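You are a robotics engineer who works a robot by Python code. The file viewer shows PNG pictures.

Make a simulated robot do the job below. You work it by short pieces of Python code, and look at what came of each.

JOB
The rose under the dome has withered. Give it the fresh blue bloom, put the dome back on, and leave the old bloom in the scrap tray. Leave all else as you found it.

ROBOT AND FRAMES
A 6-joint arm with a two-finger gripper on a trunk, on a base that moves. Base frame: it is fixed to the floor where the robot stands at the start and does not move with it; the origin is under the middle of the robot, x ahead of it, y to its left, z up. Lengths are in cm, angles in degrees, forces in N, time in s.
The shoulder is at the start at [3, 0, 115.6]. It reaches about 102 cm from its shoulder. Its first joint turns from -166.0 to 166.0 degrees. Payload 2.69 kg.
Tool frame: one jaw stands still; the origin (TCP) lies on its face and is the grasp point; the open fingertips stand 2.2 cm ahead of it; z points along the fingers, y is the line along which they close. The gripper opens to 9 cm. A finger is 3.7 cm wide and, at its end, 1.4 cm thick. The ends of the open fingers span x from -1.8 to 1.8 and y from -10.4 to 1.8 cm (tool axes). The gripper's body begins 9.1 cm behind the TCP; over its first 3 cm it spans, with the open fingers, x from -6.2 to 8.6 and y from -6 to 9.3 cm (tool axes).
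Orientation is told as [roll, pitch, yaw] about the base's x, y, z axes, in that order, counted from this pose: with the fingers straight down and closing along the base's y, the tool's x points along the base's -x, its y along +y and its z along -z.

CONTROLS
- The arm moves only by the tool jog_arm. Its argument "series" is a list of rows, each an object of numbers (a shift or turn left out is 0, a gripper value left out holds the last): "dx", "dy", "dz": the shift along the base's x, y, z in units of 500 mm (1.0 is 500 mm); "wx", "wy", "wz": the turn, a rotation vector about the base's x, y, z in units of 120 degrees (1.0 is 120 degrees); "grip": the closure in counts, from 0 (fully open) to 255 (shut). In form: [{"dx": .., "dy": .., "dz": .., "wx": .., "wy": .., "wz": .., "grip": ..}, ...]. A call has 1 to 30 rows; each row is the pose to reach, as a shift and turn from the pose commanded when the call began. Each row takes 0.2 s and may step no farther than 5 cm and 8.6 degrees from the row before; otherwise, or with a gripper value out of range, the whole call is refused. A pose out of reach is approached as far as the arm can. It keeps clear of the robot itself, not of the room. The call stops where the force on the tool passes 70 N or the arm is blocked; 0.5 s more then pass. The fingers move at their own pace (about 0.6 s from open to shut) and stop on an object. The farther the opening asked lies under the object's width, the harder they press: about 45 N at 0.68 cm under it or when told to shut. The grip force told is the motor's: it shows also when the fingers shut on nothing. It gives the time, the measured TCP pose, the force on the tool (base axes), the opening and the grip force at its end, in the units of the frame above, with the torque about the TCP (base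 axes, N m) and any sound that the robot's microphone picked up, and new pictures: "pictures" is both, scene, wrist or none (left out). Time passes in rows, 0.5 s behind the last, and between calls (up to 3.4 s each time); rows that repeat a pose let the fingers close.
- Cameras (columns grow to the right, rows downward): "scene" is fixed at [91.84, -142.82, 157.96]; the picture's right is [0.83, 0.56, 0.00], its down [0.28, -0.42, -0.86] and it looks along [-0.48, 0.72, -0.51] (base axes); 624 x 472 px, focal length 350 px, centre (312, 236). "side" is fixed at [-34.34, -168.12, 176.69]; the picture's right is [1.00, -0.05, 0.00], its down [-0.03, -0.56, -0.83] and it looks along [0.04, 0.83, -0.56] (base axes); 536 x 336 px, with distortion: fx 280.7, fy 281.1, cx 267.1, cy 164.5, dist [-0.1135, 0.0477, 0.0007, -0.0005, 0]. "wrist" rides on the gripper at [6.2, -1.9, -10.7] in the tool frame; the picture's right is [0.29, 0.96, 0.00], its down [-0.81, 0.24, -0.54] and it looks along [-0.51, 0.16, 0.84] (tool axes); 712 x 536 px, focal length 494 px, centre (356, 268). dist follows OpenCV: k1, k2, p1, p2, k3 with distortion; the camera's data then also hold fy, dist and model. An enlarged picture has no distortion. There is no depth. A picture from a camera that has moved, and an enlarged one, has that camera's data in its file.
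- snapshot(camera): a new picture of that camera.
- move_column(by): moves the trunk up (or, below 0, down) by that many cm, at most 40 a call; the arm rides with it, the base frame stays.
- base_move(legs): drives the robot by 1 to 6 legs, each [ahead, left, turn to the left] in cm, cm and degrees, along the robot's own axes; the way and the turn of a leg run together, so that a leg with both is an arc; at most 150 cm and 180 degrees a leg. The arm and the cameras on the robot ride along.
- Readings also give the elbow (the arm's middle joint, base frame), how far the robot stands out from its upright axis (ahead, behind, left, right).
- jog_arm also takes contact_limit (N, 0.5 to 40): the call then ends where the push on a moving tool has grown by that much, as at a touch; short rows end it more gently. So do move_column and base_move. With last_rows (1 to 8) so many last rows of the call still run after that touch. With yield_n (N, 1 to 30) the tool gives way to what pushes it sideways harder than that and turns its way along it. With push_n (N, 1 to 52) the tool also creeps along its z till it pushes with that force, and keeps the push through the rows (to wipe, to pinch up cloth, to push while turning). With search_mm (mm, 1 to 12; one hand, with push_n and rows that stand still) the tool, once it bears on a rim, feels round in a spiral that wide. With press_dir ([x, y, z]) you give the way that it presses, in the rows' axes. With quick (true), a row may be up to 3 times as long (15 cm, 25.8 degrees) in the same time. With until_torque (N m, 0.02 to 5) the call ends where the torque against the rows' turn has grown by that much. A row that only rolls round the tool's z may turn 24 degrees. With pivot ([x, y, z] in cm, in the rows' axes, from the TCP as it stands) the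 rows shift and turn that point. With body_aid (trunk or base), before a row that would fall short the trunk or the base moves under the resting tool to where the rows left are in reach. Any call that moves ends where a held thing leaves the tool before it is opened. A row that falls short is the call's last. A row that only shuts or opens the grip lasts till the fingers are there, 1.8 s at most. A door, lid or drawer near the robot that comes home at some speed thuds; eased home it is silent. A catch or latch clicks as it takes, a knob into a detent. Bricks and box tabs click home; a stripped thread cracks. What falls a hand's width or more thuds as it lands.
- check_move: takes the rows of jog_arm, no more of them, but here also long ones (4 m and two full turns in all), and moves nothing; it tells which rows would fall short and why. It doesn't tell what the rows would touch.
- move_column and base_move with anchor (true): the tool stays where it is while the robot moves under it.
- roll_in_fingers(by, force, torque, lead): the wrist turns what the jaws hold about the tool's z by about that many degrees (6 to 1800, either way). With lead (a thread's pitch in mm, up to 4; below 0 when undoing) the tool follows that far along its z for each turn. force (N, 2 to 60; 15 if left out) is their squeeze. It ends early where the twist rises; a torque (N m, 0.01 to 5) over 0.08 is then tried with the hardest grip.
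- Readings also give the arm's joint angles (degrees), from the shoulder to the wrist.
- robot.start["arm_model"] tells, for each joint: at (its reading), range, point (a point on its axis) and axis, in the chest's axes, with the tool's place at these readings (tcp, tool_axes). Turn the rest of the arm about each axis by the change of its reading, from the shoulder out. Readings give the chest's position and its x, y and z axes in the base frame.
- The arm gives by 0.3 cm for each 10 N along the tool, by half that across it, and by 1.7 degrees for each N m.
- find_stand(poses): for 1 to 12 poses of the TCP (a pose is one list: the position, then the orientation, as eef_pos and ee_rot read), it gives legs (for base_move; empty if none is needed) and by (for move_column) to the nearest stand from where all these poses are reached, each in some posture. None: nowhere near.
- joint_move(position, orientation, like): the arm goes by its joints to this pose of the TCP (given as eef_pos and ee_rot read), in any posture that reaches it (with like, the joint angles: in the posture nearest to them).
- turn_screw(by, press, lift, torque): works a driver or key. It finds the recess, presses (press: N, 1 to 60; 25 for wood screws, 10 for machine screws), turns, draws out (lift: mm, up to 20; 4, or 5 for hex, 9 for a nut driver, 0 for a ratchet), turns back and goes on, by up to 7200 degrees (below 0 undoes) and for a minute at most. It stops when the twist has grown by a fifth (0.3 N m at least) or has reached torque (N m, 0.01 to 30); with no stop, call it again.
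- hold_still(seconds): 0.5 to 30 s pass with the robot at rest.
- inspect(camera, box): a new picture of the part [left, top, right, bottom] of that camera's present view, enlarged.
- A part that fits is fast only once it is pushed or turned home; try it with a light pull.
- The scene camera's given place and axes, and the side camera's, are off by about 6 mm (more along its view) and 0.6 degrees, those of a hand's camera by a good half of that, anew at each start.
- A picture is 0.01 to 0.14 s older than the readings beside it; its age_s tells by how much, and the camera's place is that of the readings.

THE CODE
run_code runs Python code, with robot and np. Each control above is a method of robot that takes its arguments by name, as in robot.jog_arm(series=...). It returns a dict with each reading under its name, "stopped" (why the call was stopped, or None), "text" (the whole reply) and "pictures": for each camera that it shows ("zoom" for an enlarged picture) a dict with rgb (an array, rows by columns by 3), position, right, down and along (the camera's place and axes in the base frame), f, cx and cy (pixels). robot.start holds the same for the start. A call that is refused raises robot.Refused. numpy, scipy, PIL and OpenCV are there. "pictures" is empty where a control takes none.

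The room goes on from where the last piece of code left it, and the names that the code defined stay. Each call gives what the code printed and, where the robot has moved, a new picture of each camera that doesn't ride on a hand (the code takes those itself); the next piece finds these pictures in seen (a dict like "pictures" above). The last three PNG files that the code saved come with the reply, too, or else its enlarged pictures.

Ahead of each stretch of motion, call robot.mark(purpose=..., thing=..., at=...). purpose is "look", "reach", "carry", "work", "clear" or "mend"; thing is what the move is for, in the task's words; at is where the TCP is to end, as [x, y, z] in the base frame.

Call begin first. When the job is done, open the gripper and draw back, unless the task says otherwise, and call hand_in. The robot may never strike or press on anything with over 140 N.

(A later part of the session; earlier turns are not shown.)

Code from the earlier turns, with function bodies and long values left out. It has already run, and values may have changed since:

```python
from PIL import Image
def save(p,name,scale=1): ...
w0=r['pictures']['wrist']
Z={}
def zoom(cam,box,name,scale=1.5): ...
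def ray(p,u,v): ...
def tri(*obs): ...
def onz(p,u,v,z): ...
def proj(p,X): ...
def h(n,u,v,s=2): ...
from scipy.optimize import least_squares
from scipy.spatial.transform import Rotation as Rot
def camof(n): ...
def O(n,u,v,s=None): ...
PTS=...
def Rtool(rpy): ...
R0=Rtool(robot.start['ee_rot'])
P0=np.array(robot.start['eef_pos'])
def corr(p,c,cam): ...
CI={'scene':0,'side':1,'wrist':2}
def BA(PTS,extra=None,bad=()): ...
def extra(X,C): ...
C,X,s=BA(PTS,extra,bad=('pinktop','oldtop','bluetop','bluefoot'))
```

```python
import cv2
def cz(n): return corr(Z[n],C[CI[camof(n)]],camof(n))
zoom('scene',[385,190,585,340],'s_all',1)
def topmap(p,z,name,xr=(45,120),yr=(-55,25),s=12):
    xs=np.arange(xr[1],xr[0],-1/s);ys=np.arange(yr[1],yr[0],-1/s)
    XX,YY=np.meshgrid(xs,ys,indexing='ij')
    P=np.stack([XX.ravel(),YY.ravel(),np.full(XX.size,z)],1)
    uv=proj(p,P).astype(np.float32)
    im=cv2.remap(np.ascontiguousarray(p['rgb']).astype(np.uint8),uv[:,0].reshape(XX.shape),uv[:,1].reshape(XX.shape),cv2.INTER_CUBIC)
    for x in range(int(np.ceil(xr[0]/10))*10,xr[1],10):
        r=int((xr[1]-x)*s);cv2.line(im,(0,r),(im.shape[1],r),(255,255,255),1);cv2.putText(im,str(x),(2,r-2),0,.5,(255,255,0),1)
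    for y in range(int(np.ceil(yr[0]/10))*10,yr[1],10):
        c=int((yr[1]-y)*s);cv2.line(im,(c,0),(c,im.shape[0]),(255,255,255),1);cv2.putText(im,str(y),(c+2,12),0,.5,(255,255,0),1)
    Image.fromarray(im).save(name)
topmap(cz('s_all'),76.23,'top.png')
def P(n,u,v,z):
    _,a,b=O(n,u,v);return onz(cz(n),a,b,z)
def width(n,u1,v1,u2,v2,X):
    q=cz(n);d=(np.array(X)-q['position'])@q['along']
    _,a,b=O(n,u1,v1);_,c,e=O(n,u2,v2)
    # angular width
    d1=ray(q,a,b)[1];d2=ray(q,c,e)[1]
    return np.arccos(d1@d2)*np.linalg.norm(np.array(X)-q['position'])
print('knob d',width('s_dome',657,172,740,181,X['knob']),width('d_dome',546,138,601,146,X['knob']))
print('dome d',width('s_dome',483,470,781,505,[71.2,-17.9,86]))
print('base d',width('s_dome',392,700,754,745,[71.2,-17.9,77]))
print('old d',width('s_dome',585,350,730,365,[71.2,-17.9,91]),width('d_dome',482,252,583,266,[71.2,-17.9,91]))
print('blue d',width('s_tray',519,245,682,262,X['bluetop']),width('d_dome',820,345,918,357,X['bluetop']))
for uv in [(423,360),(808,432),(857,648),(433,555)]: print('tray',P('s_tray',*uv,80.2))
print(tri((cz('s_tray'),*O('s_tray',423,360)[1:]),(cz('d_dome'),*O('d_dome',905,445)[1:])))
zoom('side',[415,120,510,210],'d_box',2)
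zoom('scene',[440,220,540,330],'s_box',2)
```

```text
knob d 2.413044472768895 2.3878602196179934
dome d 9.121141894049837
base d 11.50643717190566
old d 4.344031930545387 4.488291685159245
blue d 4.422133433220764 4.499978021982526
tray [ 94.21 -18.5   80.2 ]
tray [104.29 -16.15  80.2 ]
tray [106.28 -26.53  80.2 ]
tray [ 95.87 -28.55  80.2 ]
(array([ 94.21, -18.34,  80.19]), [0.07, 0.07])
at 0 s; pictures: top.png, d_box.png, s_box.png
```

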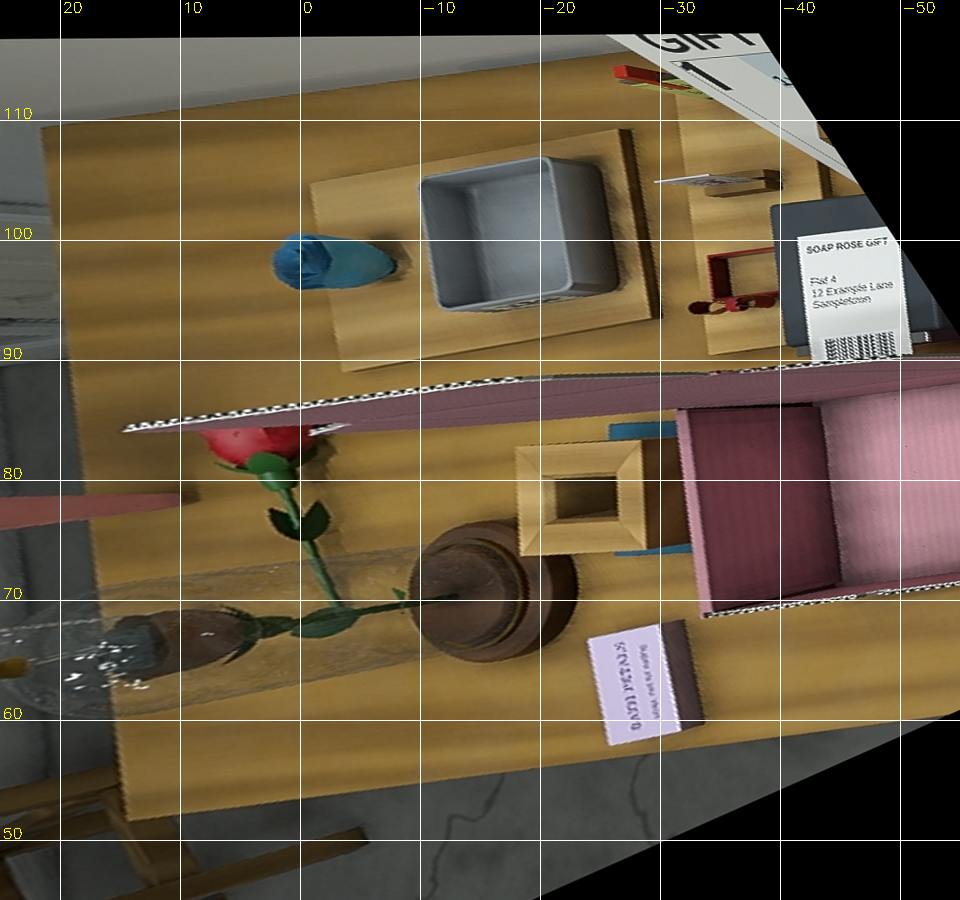

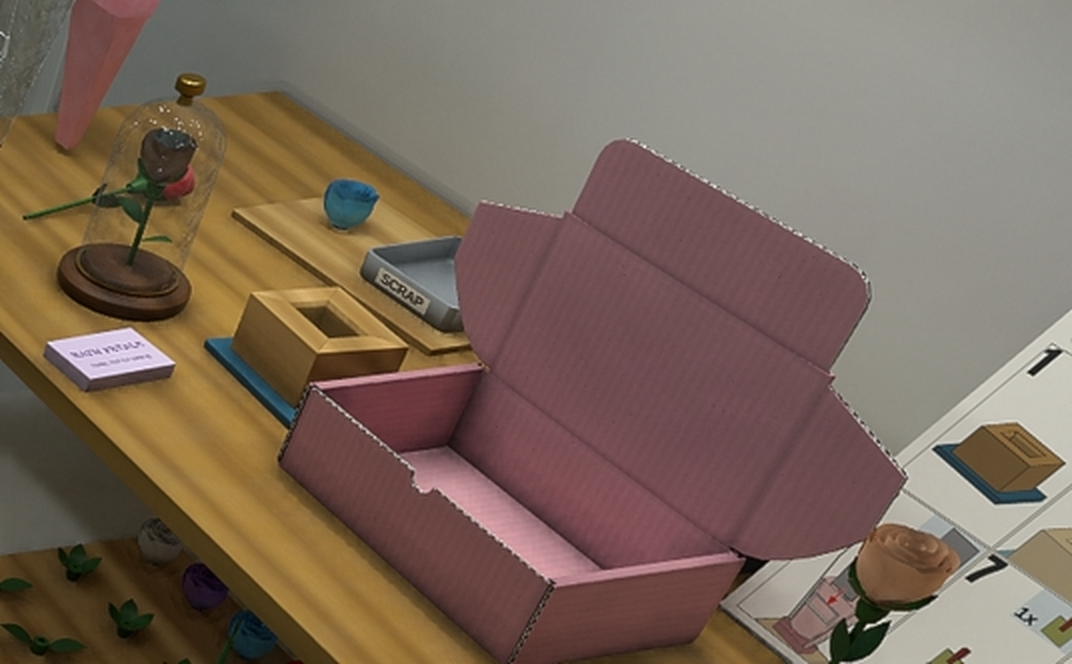

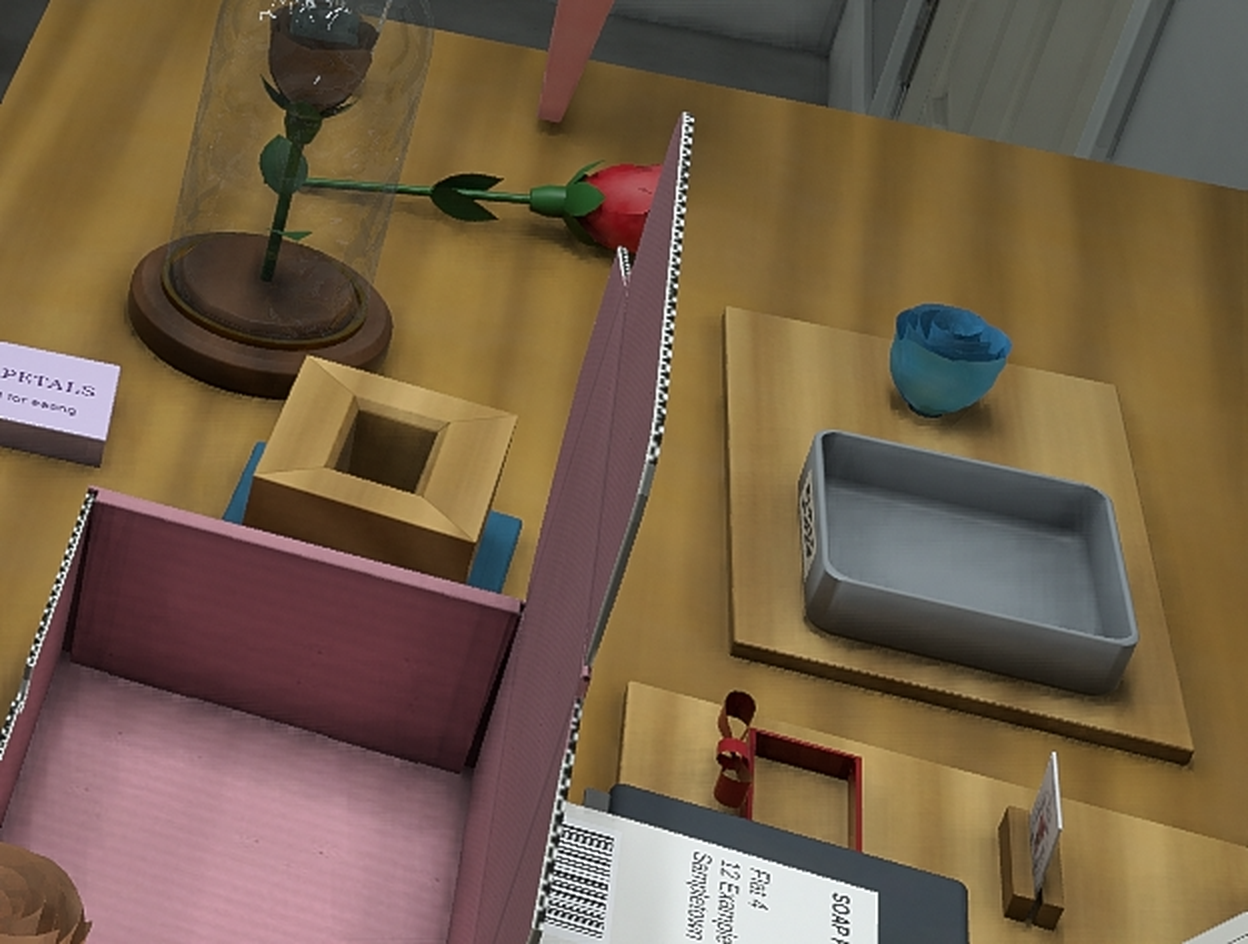

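```python
def T(*a): 
    obs=[]
    for n,u,v in a:
        _,uu,vv=O(n,u,v);obs.append((cz(n),uu,vv))
    return tri(*obs)
print('flap',T(('s_box',622,248),('d_box',481,201)))
print('lid top',T(('s_box',686,114),('d_box',622,139)))
print('box corner',T(('s_box',92,488),('d_box',311,383)))
poses=[[70,-17.9,98,0,0,90],[70,-17.9,117,0,0,90],[60.8,-9,95.5,0,0,90],[60.8,-9,117,0,0,90],[69,-17.9,91,0,0,90],[98,-22.4,80,0,0,90],[95.8,-8.9,80,0,0,90],[98,-22.4,95,0,0,90]]
r=robot.find_stand(poses=poses);print(r['text'])
def rows_from(cur_p,cur_R,ps,Rs,gs):
    out=[]
    for p,R,g in zip(ps,Rs,gs):
        d=(np.array(p)-cur_p)/50;w=np.degrees(Rot.from_matrix(R@cur_R.T).as_rotvec())/120
        row=dict(dx=float(d[0]),dy=float(d[1]),dz=float(d[2]),wx=float(w[0]),wy=float(w[1]),wz=float(w[2]))
        if g is not None: row['grip']=float(g)
        out.append(row)
    return out
rr=rows_from(P0,R0,[[47,-3,113]],[Rtool([0,0,90])],[None])
print(robot.check_move(series=rr)['text'])
# relative poses as from a stand at (23,-15)
off=np.array([23,-15,0])
rr=rows_from(P0,R0,[np.array(p[:3])-off for p in poses],[Rtool([0,0,90])]*len(poses),[None]*len(poses))
print(robot.check_move(series=rr)['text'])
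```

```text
flap (array([ 85.92, -36.99,  96.73]), [0.04, 0.04])
lid top (array([ 87.03, -45.6 , 107.06]), [0.03, 0.03])
box corner (array([ 71.08, -45.  ,  84.69]), [0.02, 0.02])
legs: [[30.0, -22.5, 0.0]]
by: 0.0
every row is in reach
every row is in reach
at 0 s; pictures: scene, side
```

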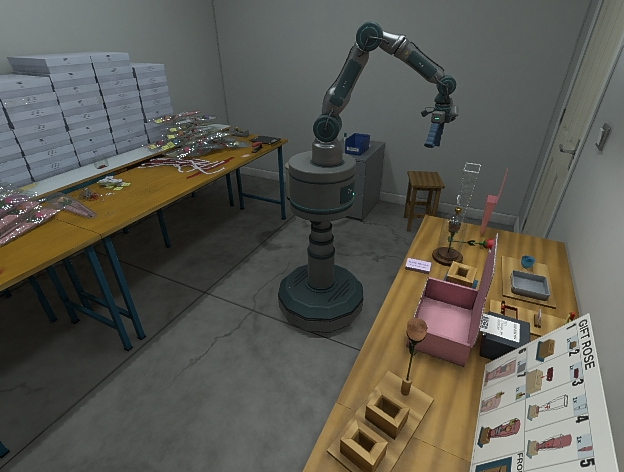

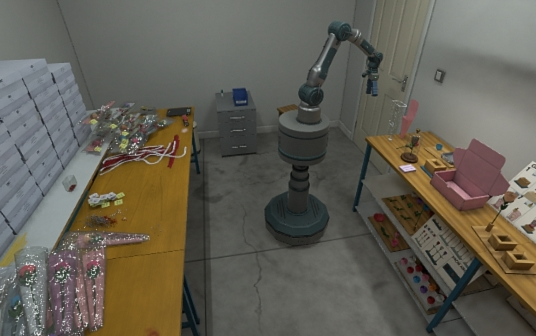

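```python
print('leg foot',P('d_shelf',215,140,0))
from scipy.spatial.transform import Slerp
from scipy.interpolate import PchipInterpolator
ST={'p':P0.copy(),'R':R0.copy(),'g':0}
LOG=[]
def brief(r):
    print({k:r.get(k) for k in('stopped','time_s','eef_pos','ee_rot','ft_force','torque','opening','grasp_force')})
    extra_=[l for l in r['text'].split('\n') if not any(l.startswith(k) for k in('time_s','eef_pos','ee_rot','ft_force','torque','opening','grasp_force','elbow','trunk travel','stands out','chest'))]
    print('\n'.join(extra_))
def plan(way,rpy=None,grip=None,speed=18,n=None,blend=0):
    pts=np.array([ST['p']]+[np.array(w,float) for w in way])
    seg=np.linalg.norm(np.diff(pts,axis=0),axis=1);L=seg.sum();cum=np.r_[0,np.cumsum(seg)]
    R1=ST['R'] if rpy is None else Rtool(rpy)
    ang=np.degrees(Rot.from_matrix(R1@ST['R'].T).magnitude())
    if n is None: n=int(min(30,max(3,np.ceil(max(L/speed/0.2*1.3,ang/8*1.45)))))
    t=np.arange(1,n+1)/n; s=t-0.8*np.sin(2*np.pi*t)/(2*np.pi)*0.55
    ds=np.linspace(0,max(L,1e-6),400);D=np.stack([np.interp(ds,cum,pts[:,i]) for i in range(3)],1)
    if blend>0 and L>0:
        k=max(1,int(blend/L*400));pad=np.r_[2*D[0]-D[k:0:-1],D,2*D[-1]-D[-2:-k-2:-1]]
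        ker=np.ones(2*k+1)/(2*k+1);D=np.stack([np.convolve(pad[:,i],ker,'valid') for i in range(3)],1)
    ps=np.stack([np.interp(s*399,np.arange(400),D[:,i]) for i in range(3)],1)
    sl=Slerp([0,1],Rot.from_matrix([ST['R'],R1]));Rs=sl(np.clip(s,0,1)).as_matrix()
    gs=[None]*n if grip is None else [grip]*n
    return ps,Rs,gs
def run(ps,Rs,gs,**kw):
    r=robot.jog_arm(series=rows_from(ST['p'],ST['R'],ps,Rs,gs),**kw)
    if r['stopped'] is None:
        ST['p']=np.array(ps[-1]);ST['R']=Rs[-1]
    else:
        ST['p']=np.array(r['eef_pos']);ST['R']=Rtool(r['ee_rot'])
    if gs[-1] is not None: ST['g']=gs[-1]
    LOG.append(r);brief(r);return r
def go(way,rpy=None,grip=None,speed=18,n=None,blend=0,**kw):
    return run(*plan(way,rpy,grip,speed,n,blend),**kw)
robot.mark(purpose='reach',thing='dome',at=[47,-2.9,111])
r=go([[47,-2.9,111]],rpy=[0,0,90],grip=100,pictures='wrist')
Z['w1']=r['pictures']['wrist'];save(Z['w1'],'w1.png',1.5)
zoom('scene',[385,95,465,170],'s_grip2',2)
```

```text
leg foot [56.01 13.4   0.  ]
{'stopped': None, 'time_s': 4.5, 'eef_pos': [46.99, -3.06, 111.04], 'ee_rot': [0.0, -0.2, 89.8], 'ft_force': [-0.2, 0.6, 0.4], 'torque': [0.0, -0.02, 0.0], 'opening': 5.47, 'grasp_force': 0.2}
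joint angles: [4.1, 11.0, 0.0, 116.4, 0.4, 52.5, -94.3]
joints allow a turn about the tool's z of: [260.0, -70.0]
robot x, y, heading: [-0.09, -0.21, -0.1]
at 4 s; pictures: scene, side, w1.png, s_grip2.png
```

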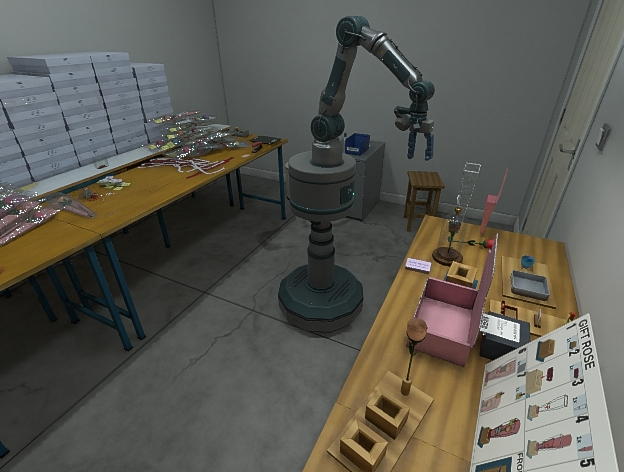

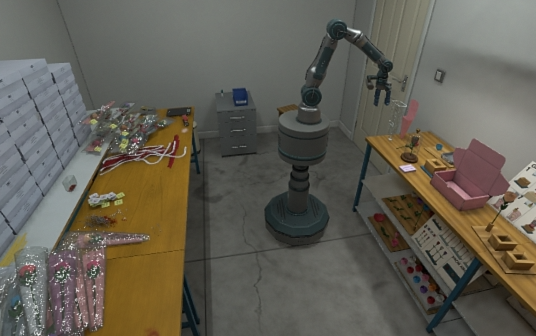

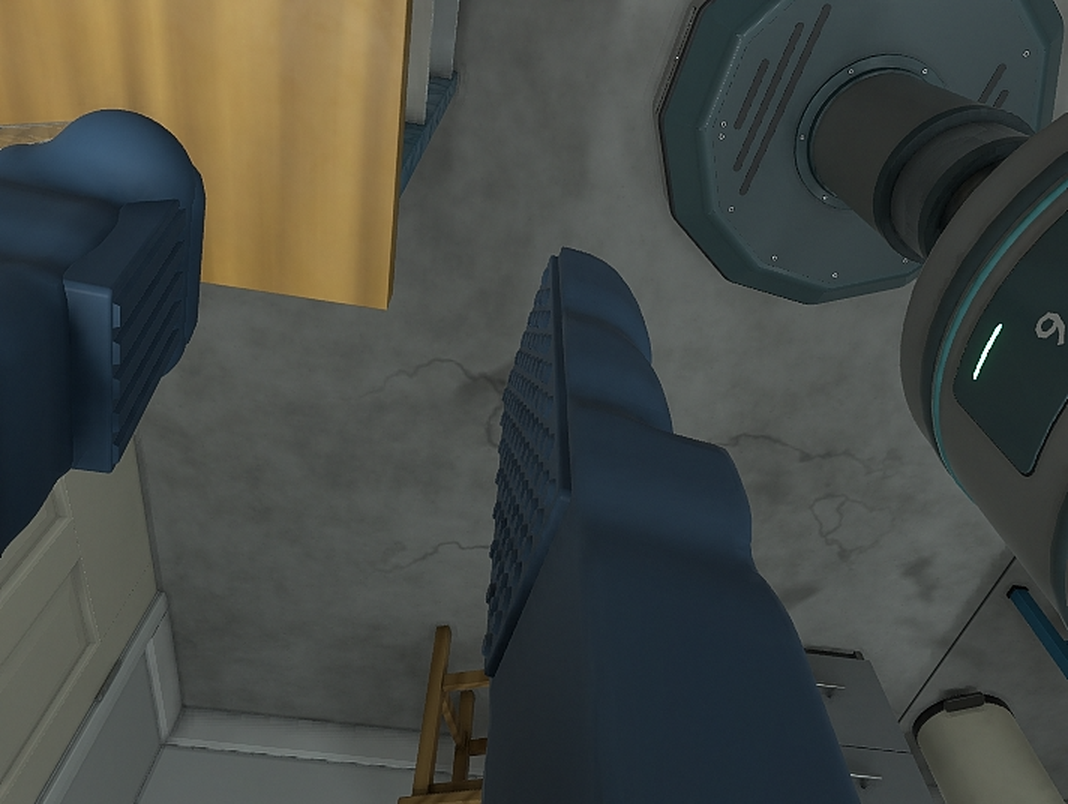

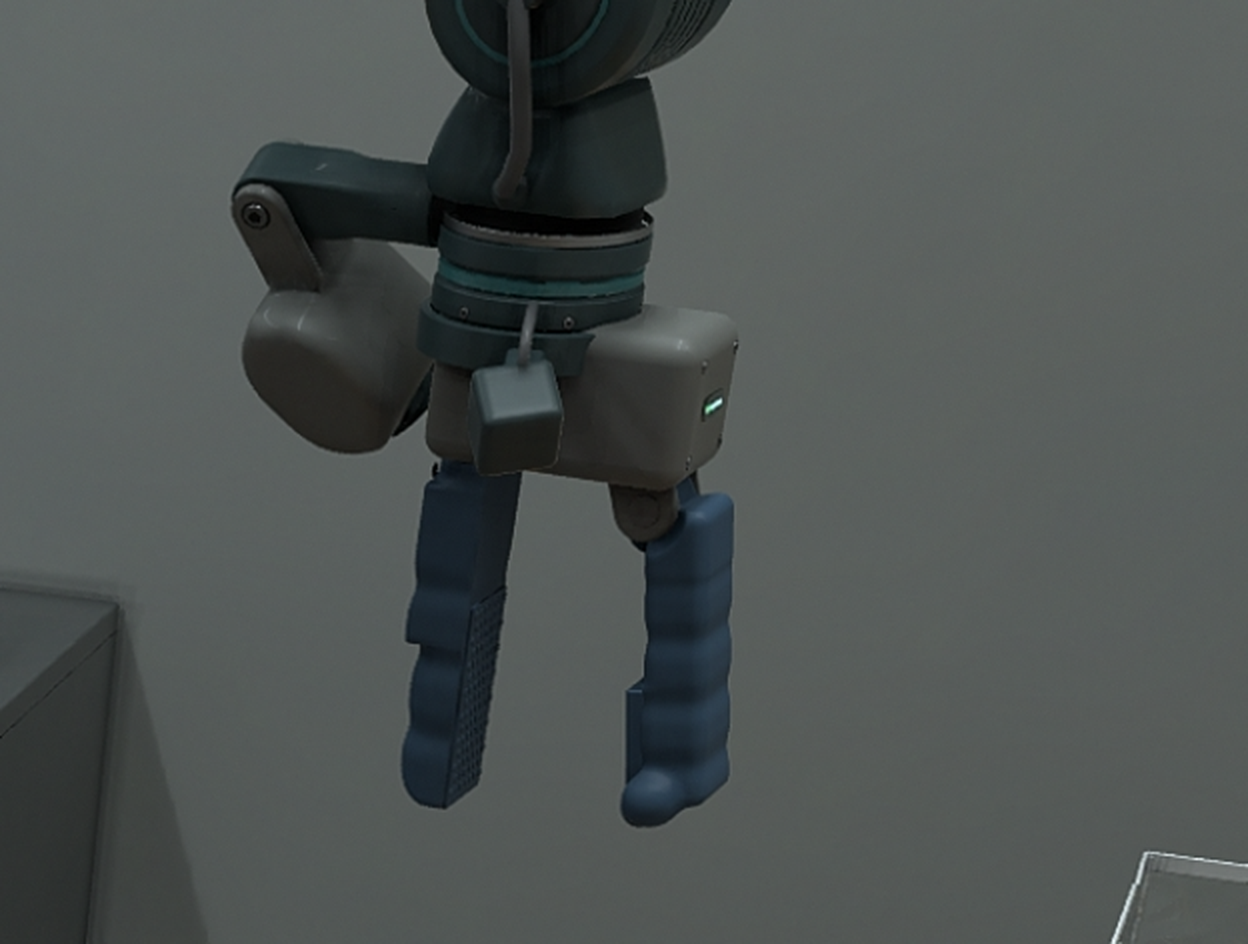

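```python
zoom('side',[352,62,412,112],'d_grip2',2)
P1=np.array(r['eef_pos']);R1=Rtool(r['ee_rot'])
robot.mark(purpose='reach',thing='dome',at=[70,-18,111])
r=robot.base_move(legs=[[23,-15,0]]);brief(r)
ST['p']=np.array(r['eef_pos']);ST['R']=Rtool(r['ee_rot'])
Z['w2']=robot.snapshot(camera='wrist')['pictures']['wrist'];save(Z['w2'],'w2.png',1.5)
```

```text
{'stopped': None, 'time_s': 6.7, 'eef_pos': [69.54, -17.59, 111.04], 'ee_rot': [0.0, -0.2, 89.8], 'ft_force': [0.1, 0.6, 0.9], 'torque': [0.03, 0.0, 0.0], 'opening': 5.47, 'grasp_force': 0.2}
joint angles: [4.2, 11.0, 0.0, 116.5, 0.4, 52.5, -94.3]
robot x, y, heading: [22.58, -14.69, -0.2]
at 7 s; pictures: scene, side, d_grip2.png, w2.png
```

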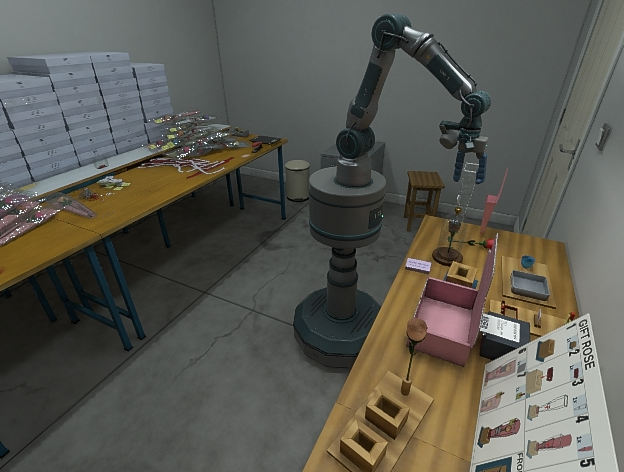

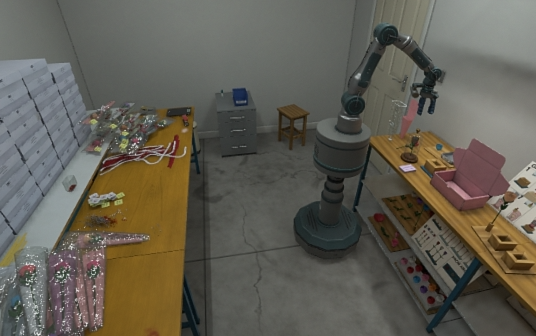

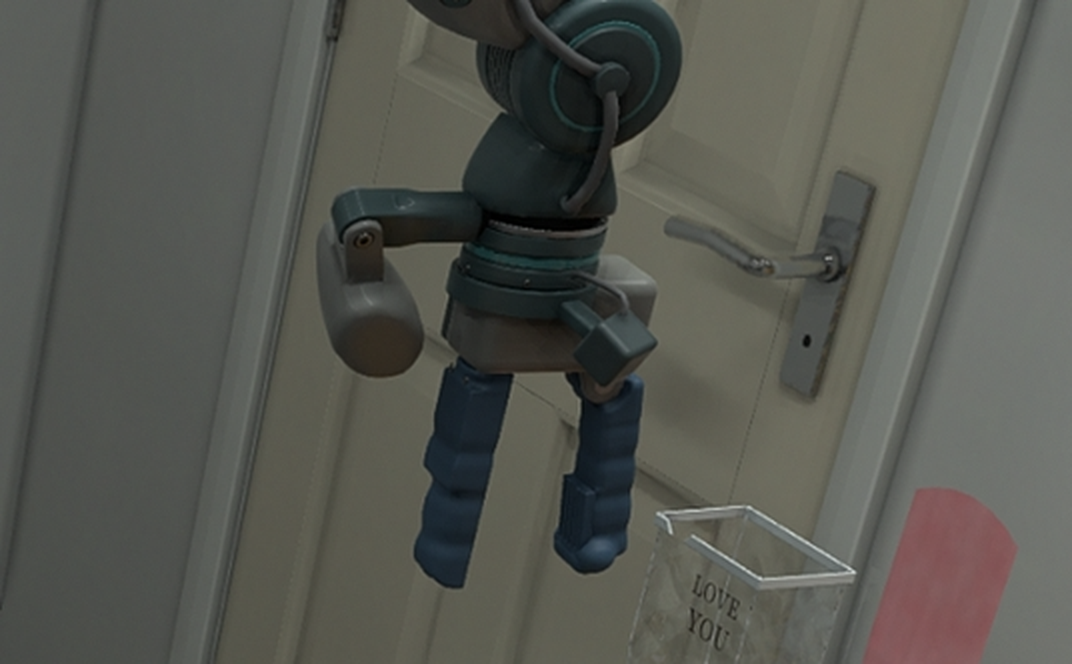

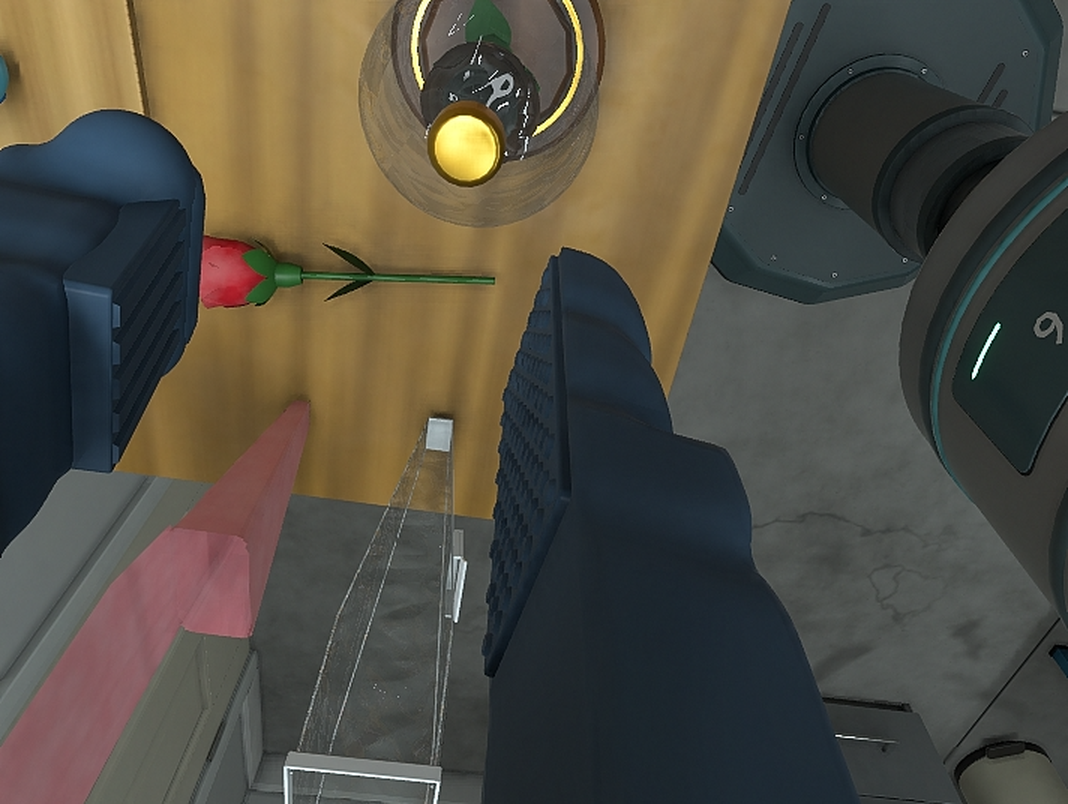

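```python
P2=np.array(r['eef_pos']);R2=Rtool(r['ee_rot'])
PTS['tabFL'].append(O('w1',387,308))
PTS['knob'].append(O('w2',465.5,149))
PTS['redend'].append(O('w2',494,281))
PTS['slBR'].append(O('w2',285,767))
PTS['slFR'].append(O('w2',441,779))
C,X,s=BA(PTS,extra,bad=('pinktop','oldtop','bluetop','bluefoot'))
print(C,s.cost)
for k in ('tabFL','knob','redend','slBR','slFR','stemfoot','oldtop','bluetop','bluefoot'):
    e=[np.round((proj(corr(Z[n],C[CI[camof(n)]],camof(n)),X[k])-[u,v]),1).tolist() for n,u,v in PTS[k]]
    print(k,X[k],e)
def tool1(x): return R1.T@(x-P1)
for nm,obs in {'pad top near':[('s_grip2',627,690),('d_grip2',569,487),('w1',112,293)],
               'pad top far':[('d_grip2',564,476),('w1',112,470)],
               'pad bot near':[('w1',181,201),('d_grip2',568,541)],
               'pivot':[('s_grip2',645,511),('d_grip2',602,388)],
               'fixed pad top near':[('s_grip2',471,608),('w1',562,497)],
               'fixed pad tip near':[('s_grip2',446,806),('w1',556,256),('d_grip2',463,586)],
               'fixed pad top far':[('s_grip2',505,586),('w1',486,672)],
               'bulge':[('s_grip2',648,800),('w1',130,175),('d_grip2',588,553)]}.items():
    x,e=T(*obs);print(nm,tool1(x),e)
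zoom('scene',[430,140,510,230],'s_g3',2)
zoom('wrist',[220,0,420,160],'w_k',1.5)
```

```text
[[ 0.21 -0.41 -0.62 -0.98 -0.    0.19]
 [ 0.6  -0.21  0.25  0.37  0.14 -0.41]
 [ 0.27  0.14  0.44  0.1  -0.13 -0.23]] 9.716724249241675
tabFL [51.84 14.59 76.07] [[-0.2, 0.2], [-0.3, -0.7], [-0.7, 0.3], [-0.0, 0.1]]
knob [ 71.44 -17.54  98.62] [[1.1, 0.3], [0.2, -0.0], [0.3, -0.0]]
redend [68.11 -4.16 76.53] [[0.1, -0.2], [0.1, -0.7], [-0.1, -0.1]]
slBR [ 72.32   3.69 106.02] [[0.1, -0.6], [0.0, 0.5], [0.0, 0.1]]
slFR [ 66.71   2.83 105.98] [[0.3, 0.5], [0.1, 0.1], [0.1, 0.2]]
stemfoot [ 71.47 -17.59  79.16] [[0.4, -0.7], [-0.3, 0.4]]
oldtop [ 71.41 -17.49  92.6 ] [[-0.2, 0.6], [0.0, -0.4]]
bluetop [98.16 -8.57 81.2 ] [[-0.4, 1.2], [0.0, -0.7]]
bluefoot [98.49 -8.49 76.87] [[-0.2, 0.7], [0.0, -0.5]]
pad top near [ 0.93 -4.82 -2.81] [0.16, 0.43, 0.32]
pad top far [-1.53 -5.13 -2.69] [0.09, 0.09]
pad bot near [ 1.37 -5.03 -0.34] [0.21, 0.21]
pivot [ 1.16 -4.68 -8.32] [0.11, 0.11]
fixed pad top near [ 1.27  0.32 -4.61] [0.0, 0.0]
fixed pad tip near [1.43 0.24 1.89] [0.05, 0.12, 0.08]
fixed pad top far [-1.71  0.3  -4.59] [0.0, 0.0]
bulge [ 1.18 -6.23  0.5 ] [0.08, 0.09, 0.14]
at 7 s; pictures: s_g3.png, w_k.png
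```

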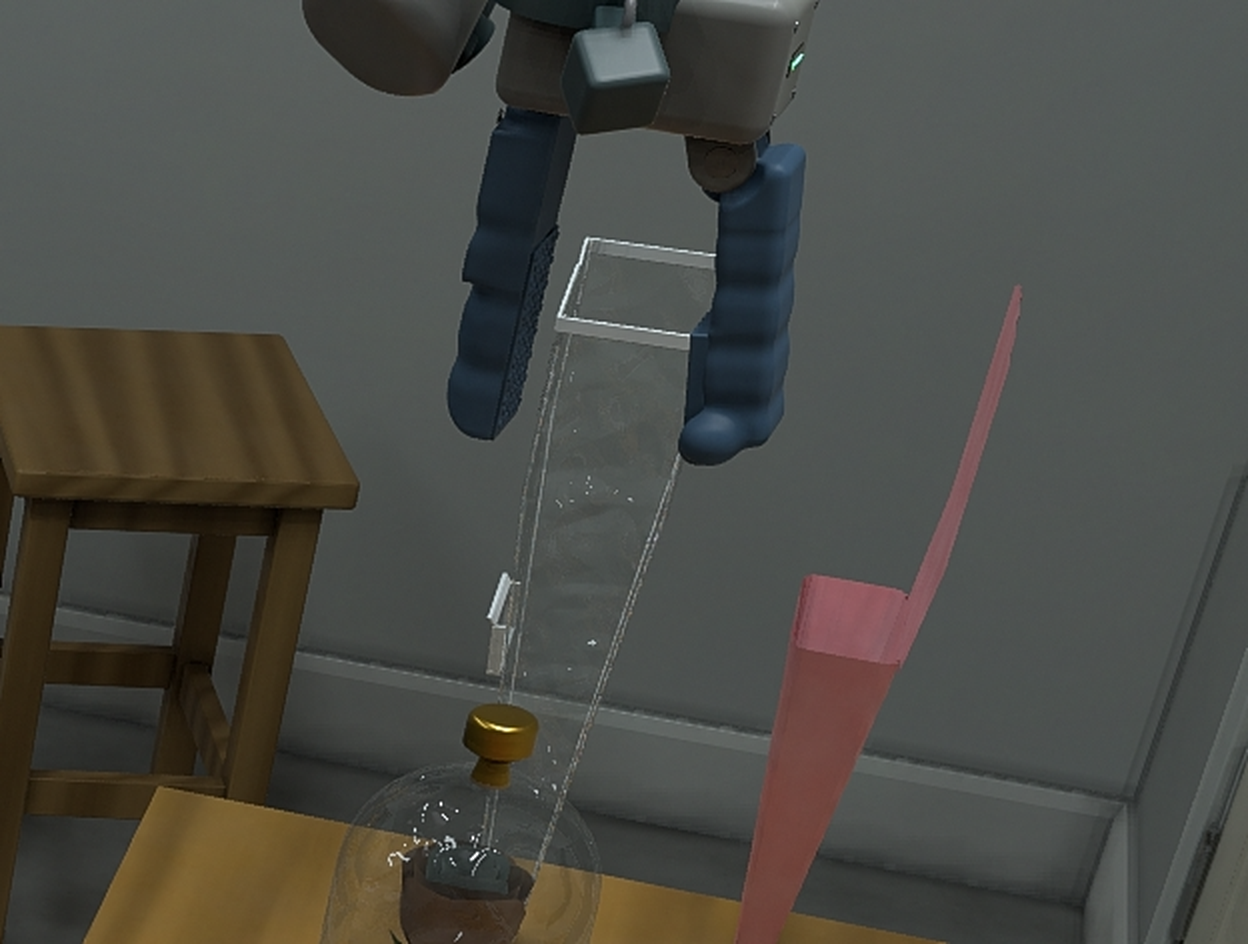

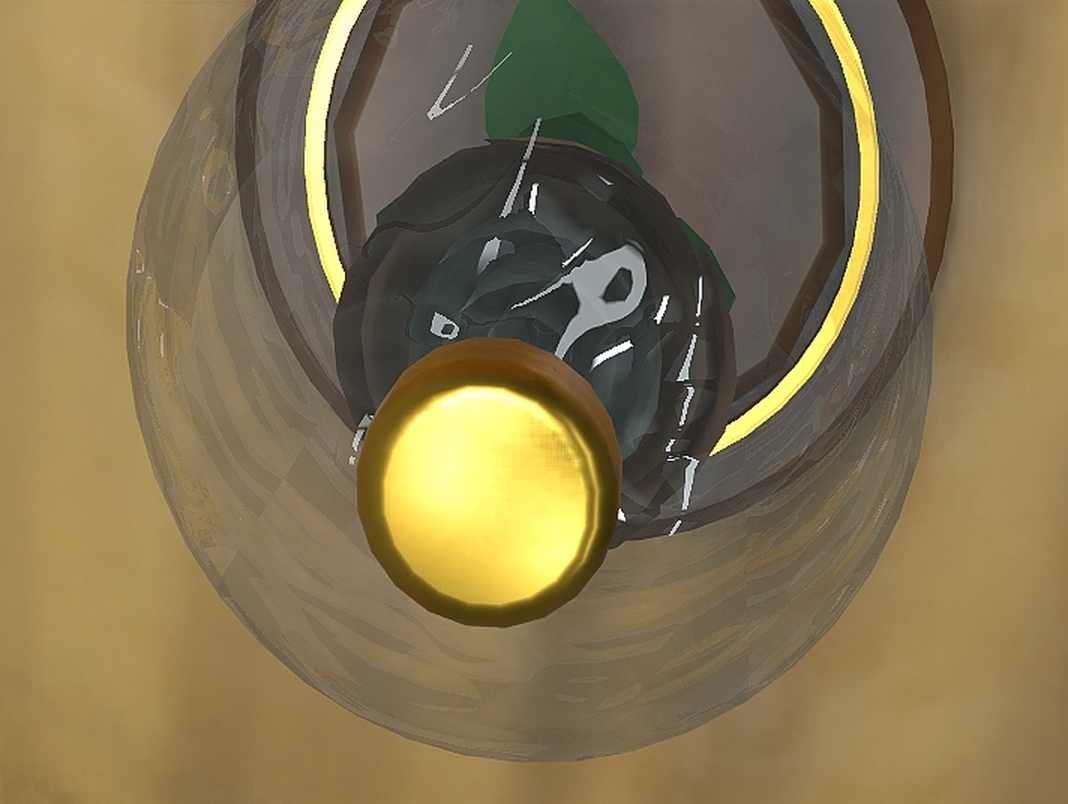

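```python
PTS['fpTN']=[O('s_grip2',471,608),O('w1',562,497)]
PTS['fpBN']=[O('s_grip2',446,806),O('w1',556,256),O('d_grip2',463,586)]
PTS['fpTF']=[O('s_grip2',505,586),O('w1',486,672)]
PTS['fpTN2']=[O('s_g3',526,252),O('w2',562,497)]
PTS['fpBN2']=[O('s_g3',493,438),O('w2',556,256)]
PTS['fpTF2']=[O('s_g3',558,226),O('w2',486,672)]
PTS['neck']=[O('s_dome',687,227),O('d_dome',563,174)]
def extra2(X,C):
    r=extra(X,C)
    for sfx,Pp,Rr in(('',P1,R1),('2',P2,R2)):
        a,b,c=[Rr.T@(X[k+sfx]-Pp) for k in('fpTN','fpBN','fpTF')]
        r+=[(a[1]-.08)/.08,(b[1]-.08)/.08,(c[1]-.08)/.08,(a[0]+c[0])/.1,(a[2]-c[2])/.1,(b[2]-2.1)/.2]
    return r
C,X,s=BA(PTS,extra2,bad=('pinktop','oldtop','bluetop','bluefoot','tipR'))
print(C,s.cost)
for k in ('tabFL','knob','neck','stemfoot','oldtop','bluetop','bluefoot','boardFL'): print(k,X[k])
for k in ('fpTN','fpBN','fpTF'): print(k,R1.T@(X[k]-P1),R2.T@(X[k+'2']-P2))
print(P('w_k',488,495,X['knob'][2]))
def axis_z(n,u,v,xy):
    _,a,b=O(n,u,v);o,d=ray(cz(n),a,b);t=((np.array(xy)-o[:2])@d[:2])/(d[:2]@d[:2]);return (o+t*d)
print('knob cyl bottom (side silhouettes)',axis_z('s_dome',695,188,X['knob'][:2]))
```

```text
[[ 0.7  -0.45 -0.78 -0.98  0.08  0.31]
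 [ 0.69 -0.42  0.25  0.34  0.14 -0.36]
 [ 0.13 -0.02  0.54  0.03  0.02 -0.28]] 15.771636628176344
tabFL [51.84 14.55 75.92]
knob [ 71.53 -17.56  98.45]
neck [ 71.61 -17.57  96.08]
stemfoot [ 71.55 -17.58  78.97]
oldtop [ 71.51 -17.44  92.4 ]
bluetop [98.25 -8.53 81.01]
bluefoot [98.57 -8.47 76.68]
boardFL [89.47 -4.84 76.78]
fpTN [ 1.44  0.13 -4.59] [ 1.41  0.08 -4.51]
fpBN [1.45 0.17 2.03] [1.44 0.11 2.02]
fpTF [-1.44  0.11 -4.59] [-1.44  0.04 -4.53]
[ 71.53 -17.61  98.45]
knob cyl bottom (side silhouettes) [ 71.58 -17.55  97.42]
at 7 s; pictures: none, as the robot has not moved
```

```python
robot.mark(purpose='reach',thing='dome',at=[70.05,-17.58,98.5])
r=go([[69.9,-17.58,102],[70.05,-17.58,98.5]],rpy=[0,0,90],grip=135,speed=10,pictures='wrist')
Z['w3']=r['pictures']['wrist'];save(Z['w3'],'w3.png',1.5)
zoom('scene',[425,180,495,250],'s_k3',2)
zoom('side',[385,110,445,165],'d_k3',2)
```

```text
{'stopped': None, 'time_s': 8.9, 'eef_pos': [69.93, -17.57, 98.64], 'ee_rot': [0.1, -0.2, 89.8], 'ft_force': [-0.3, -0.7, -0.2], 'torque': [-0.02, 0.01, -0.02], 'opening': 4.2, 'grasp_force': 0.0}
joint angles: [4.1, 23.4, 0.0, 122.2, 0.5, 34.4, -94.4]
joints allow a turn about the tool's z of: [260.0, -80.0]
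robot x, y, heading: [22.56, -14.68, -0.2]
at 9 s; pictures: scene, side, w3.png, s_k3.png, d_k3.png
```

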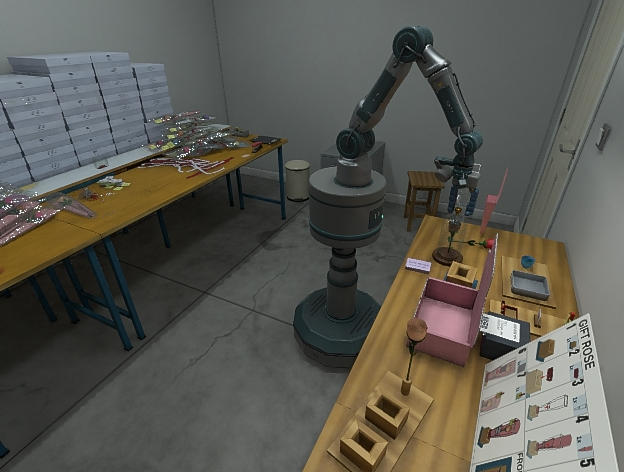

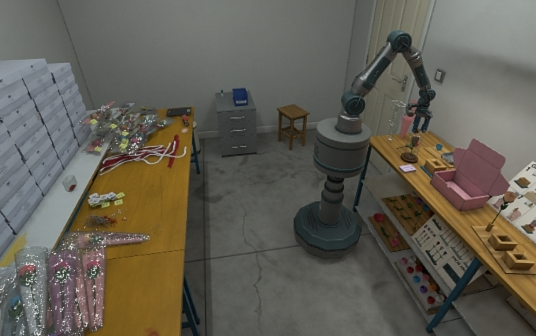

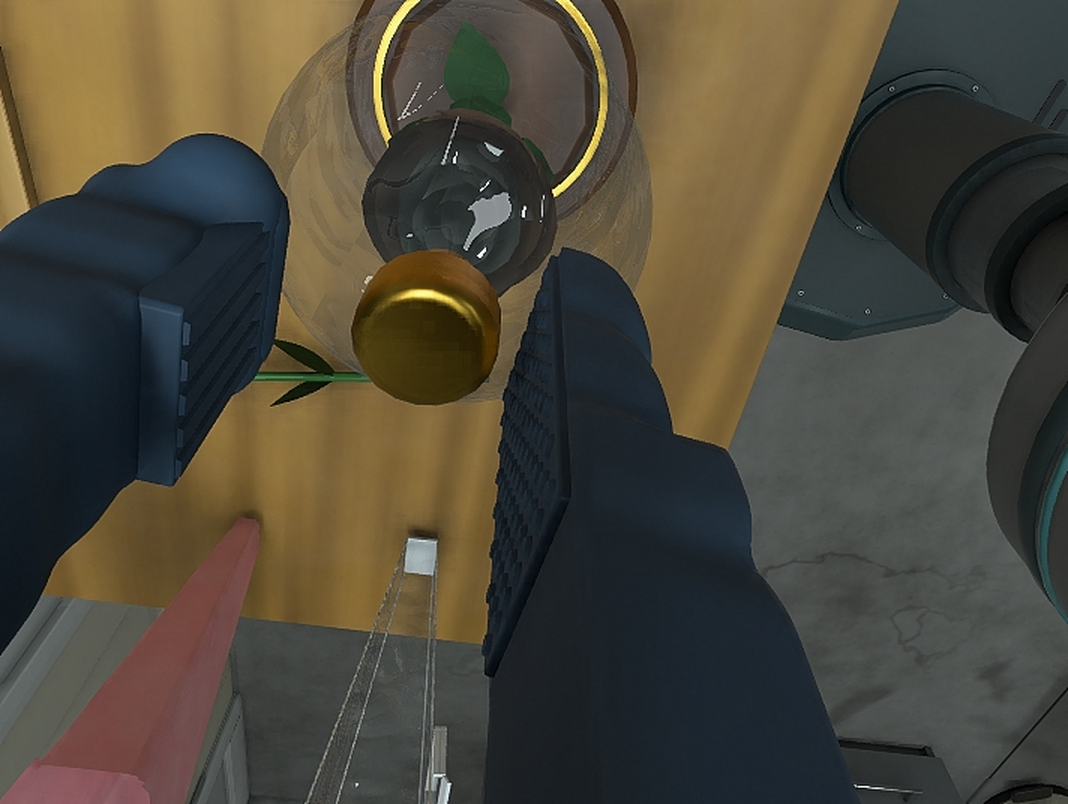

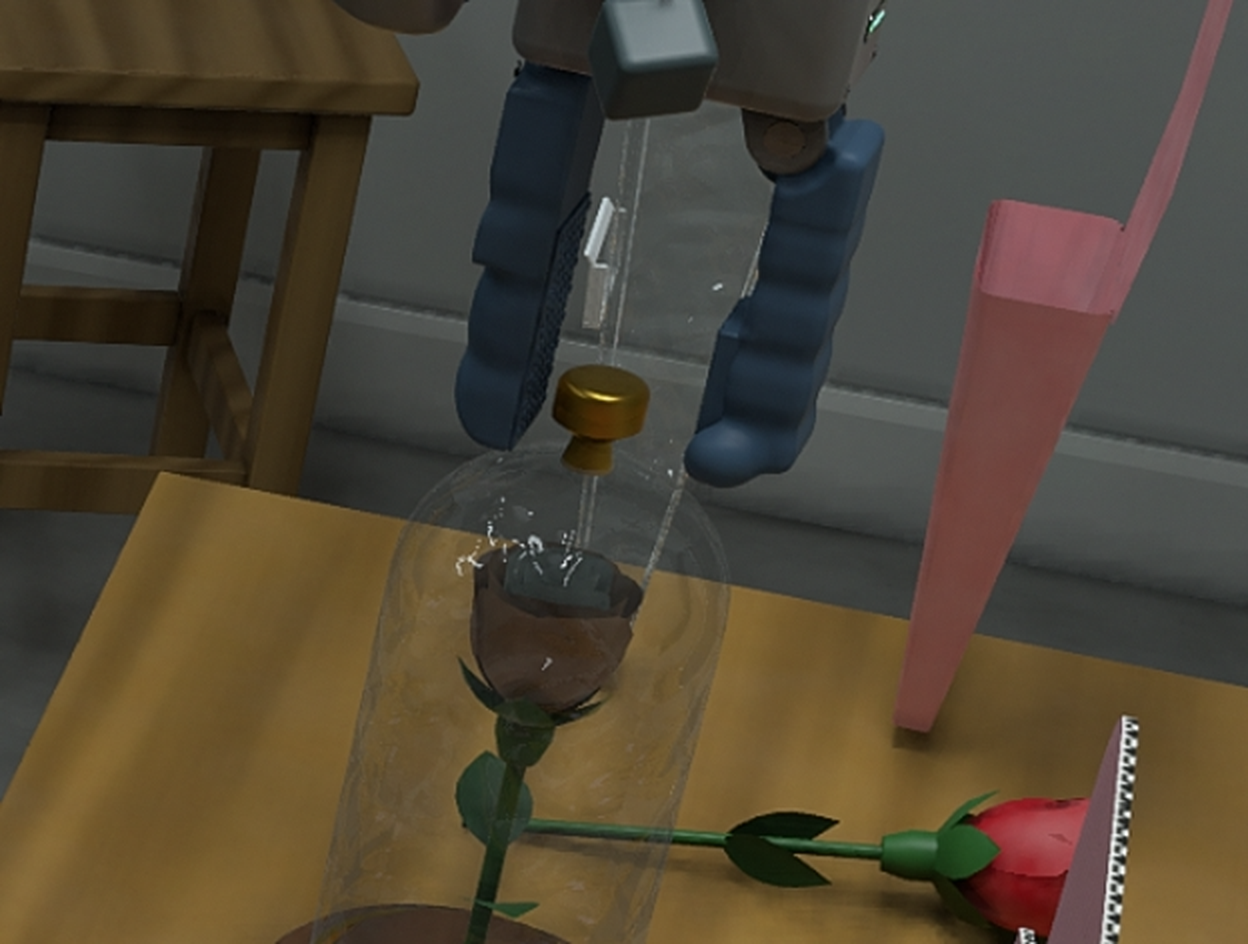

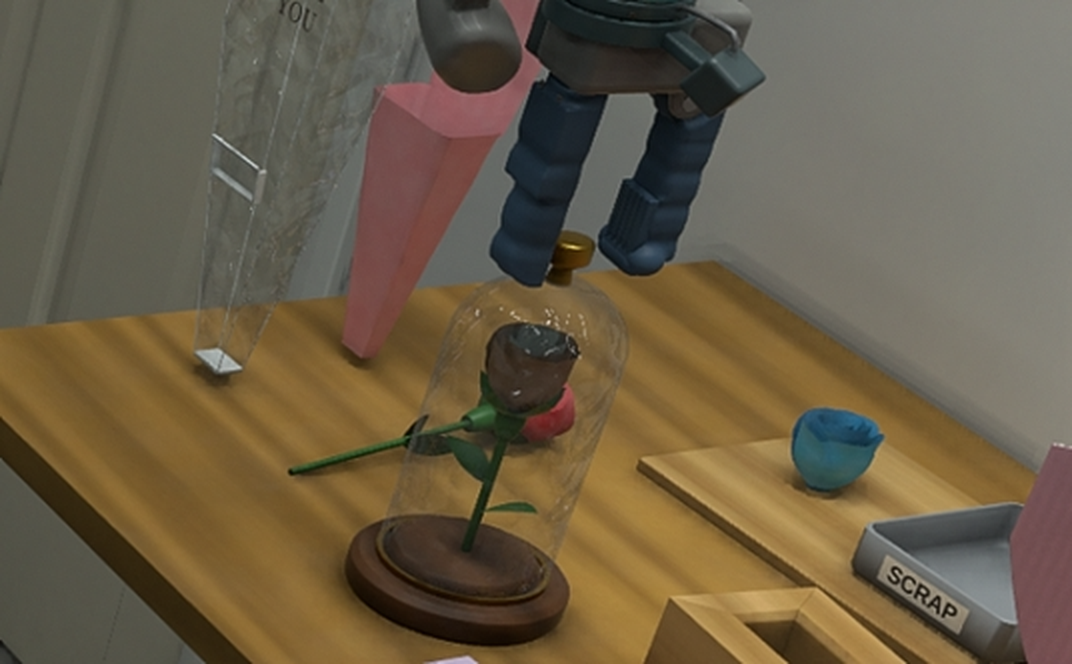

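```python
def circ(c,rad,n=48,R=np.eye(3)):
    a=np.linspace(0,2*np.pi,n);return np.array(c)+(R@np.stack([rad*np.cos(a),rad*np.sin(a),0*a])).T
def overlay(n,curves,name,s=None,col=(0,255,0)):
    if s is None: s=2 if n[0]!='w' else 1.5
    p=cz(n);im=Image.fromarray(np.asarray(p['rgb']).astype(np.uint8));im=np.array(im.resize((int(im.width*s),int(im.height*s)),Image.LANCZOS))
    for c in curves:
        uv=(proj(p,np.array(c))+.5)*s-.5
        cv2.polylines(im,[np.round(uv*16).astype(np.int32)],False,col,1,cv2.LINE_AA,4)
    Image.fromarray(im).save(name)
P3=np.array(r['eef_pos']);R3=Rtool(r['ee_rot'])
zoom('wrist',[180,130,420,320],'w_k3',1.5)
def pad(Pp,Rr): return [Pp+Rr@np.array(t) for t in([1.44,0.1,-4.55],[1.44,0.1,2.05],[-1.44,0.1,2.05],[-1.44,0.1,-4.55],[1.44,0.1,-4.55])]
K=np.array([71.53,-17.58,0])
cur=[circ(K+[0,0,98.3],1.2),circ(K+[0,0,97.3],1.2),pad(P3,R3),circ(K+[0,0,78.0],4.5),circ(K+[0,0,77.4],5.75),circ(K+[0,0,76],5.75)]
overlay('w_k3',cur,'o1.png');overlay('s_k3',cur,'o2.png');overlay('d_k3',cur,'o3.png')
```

```text
at 9 s; pictures: o1.png, o2.png, o3.png
```

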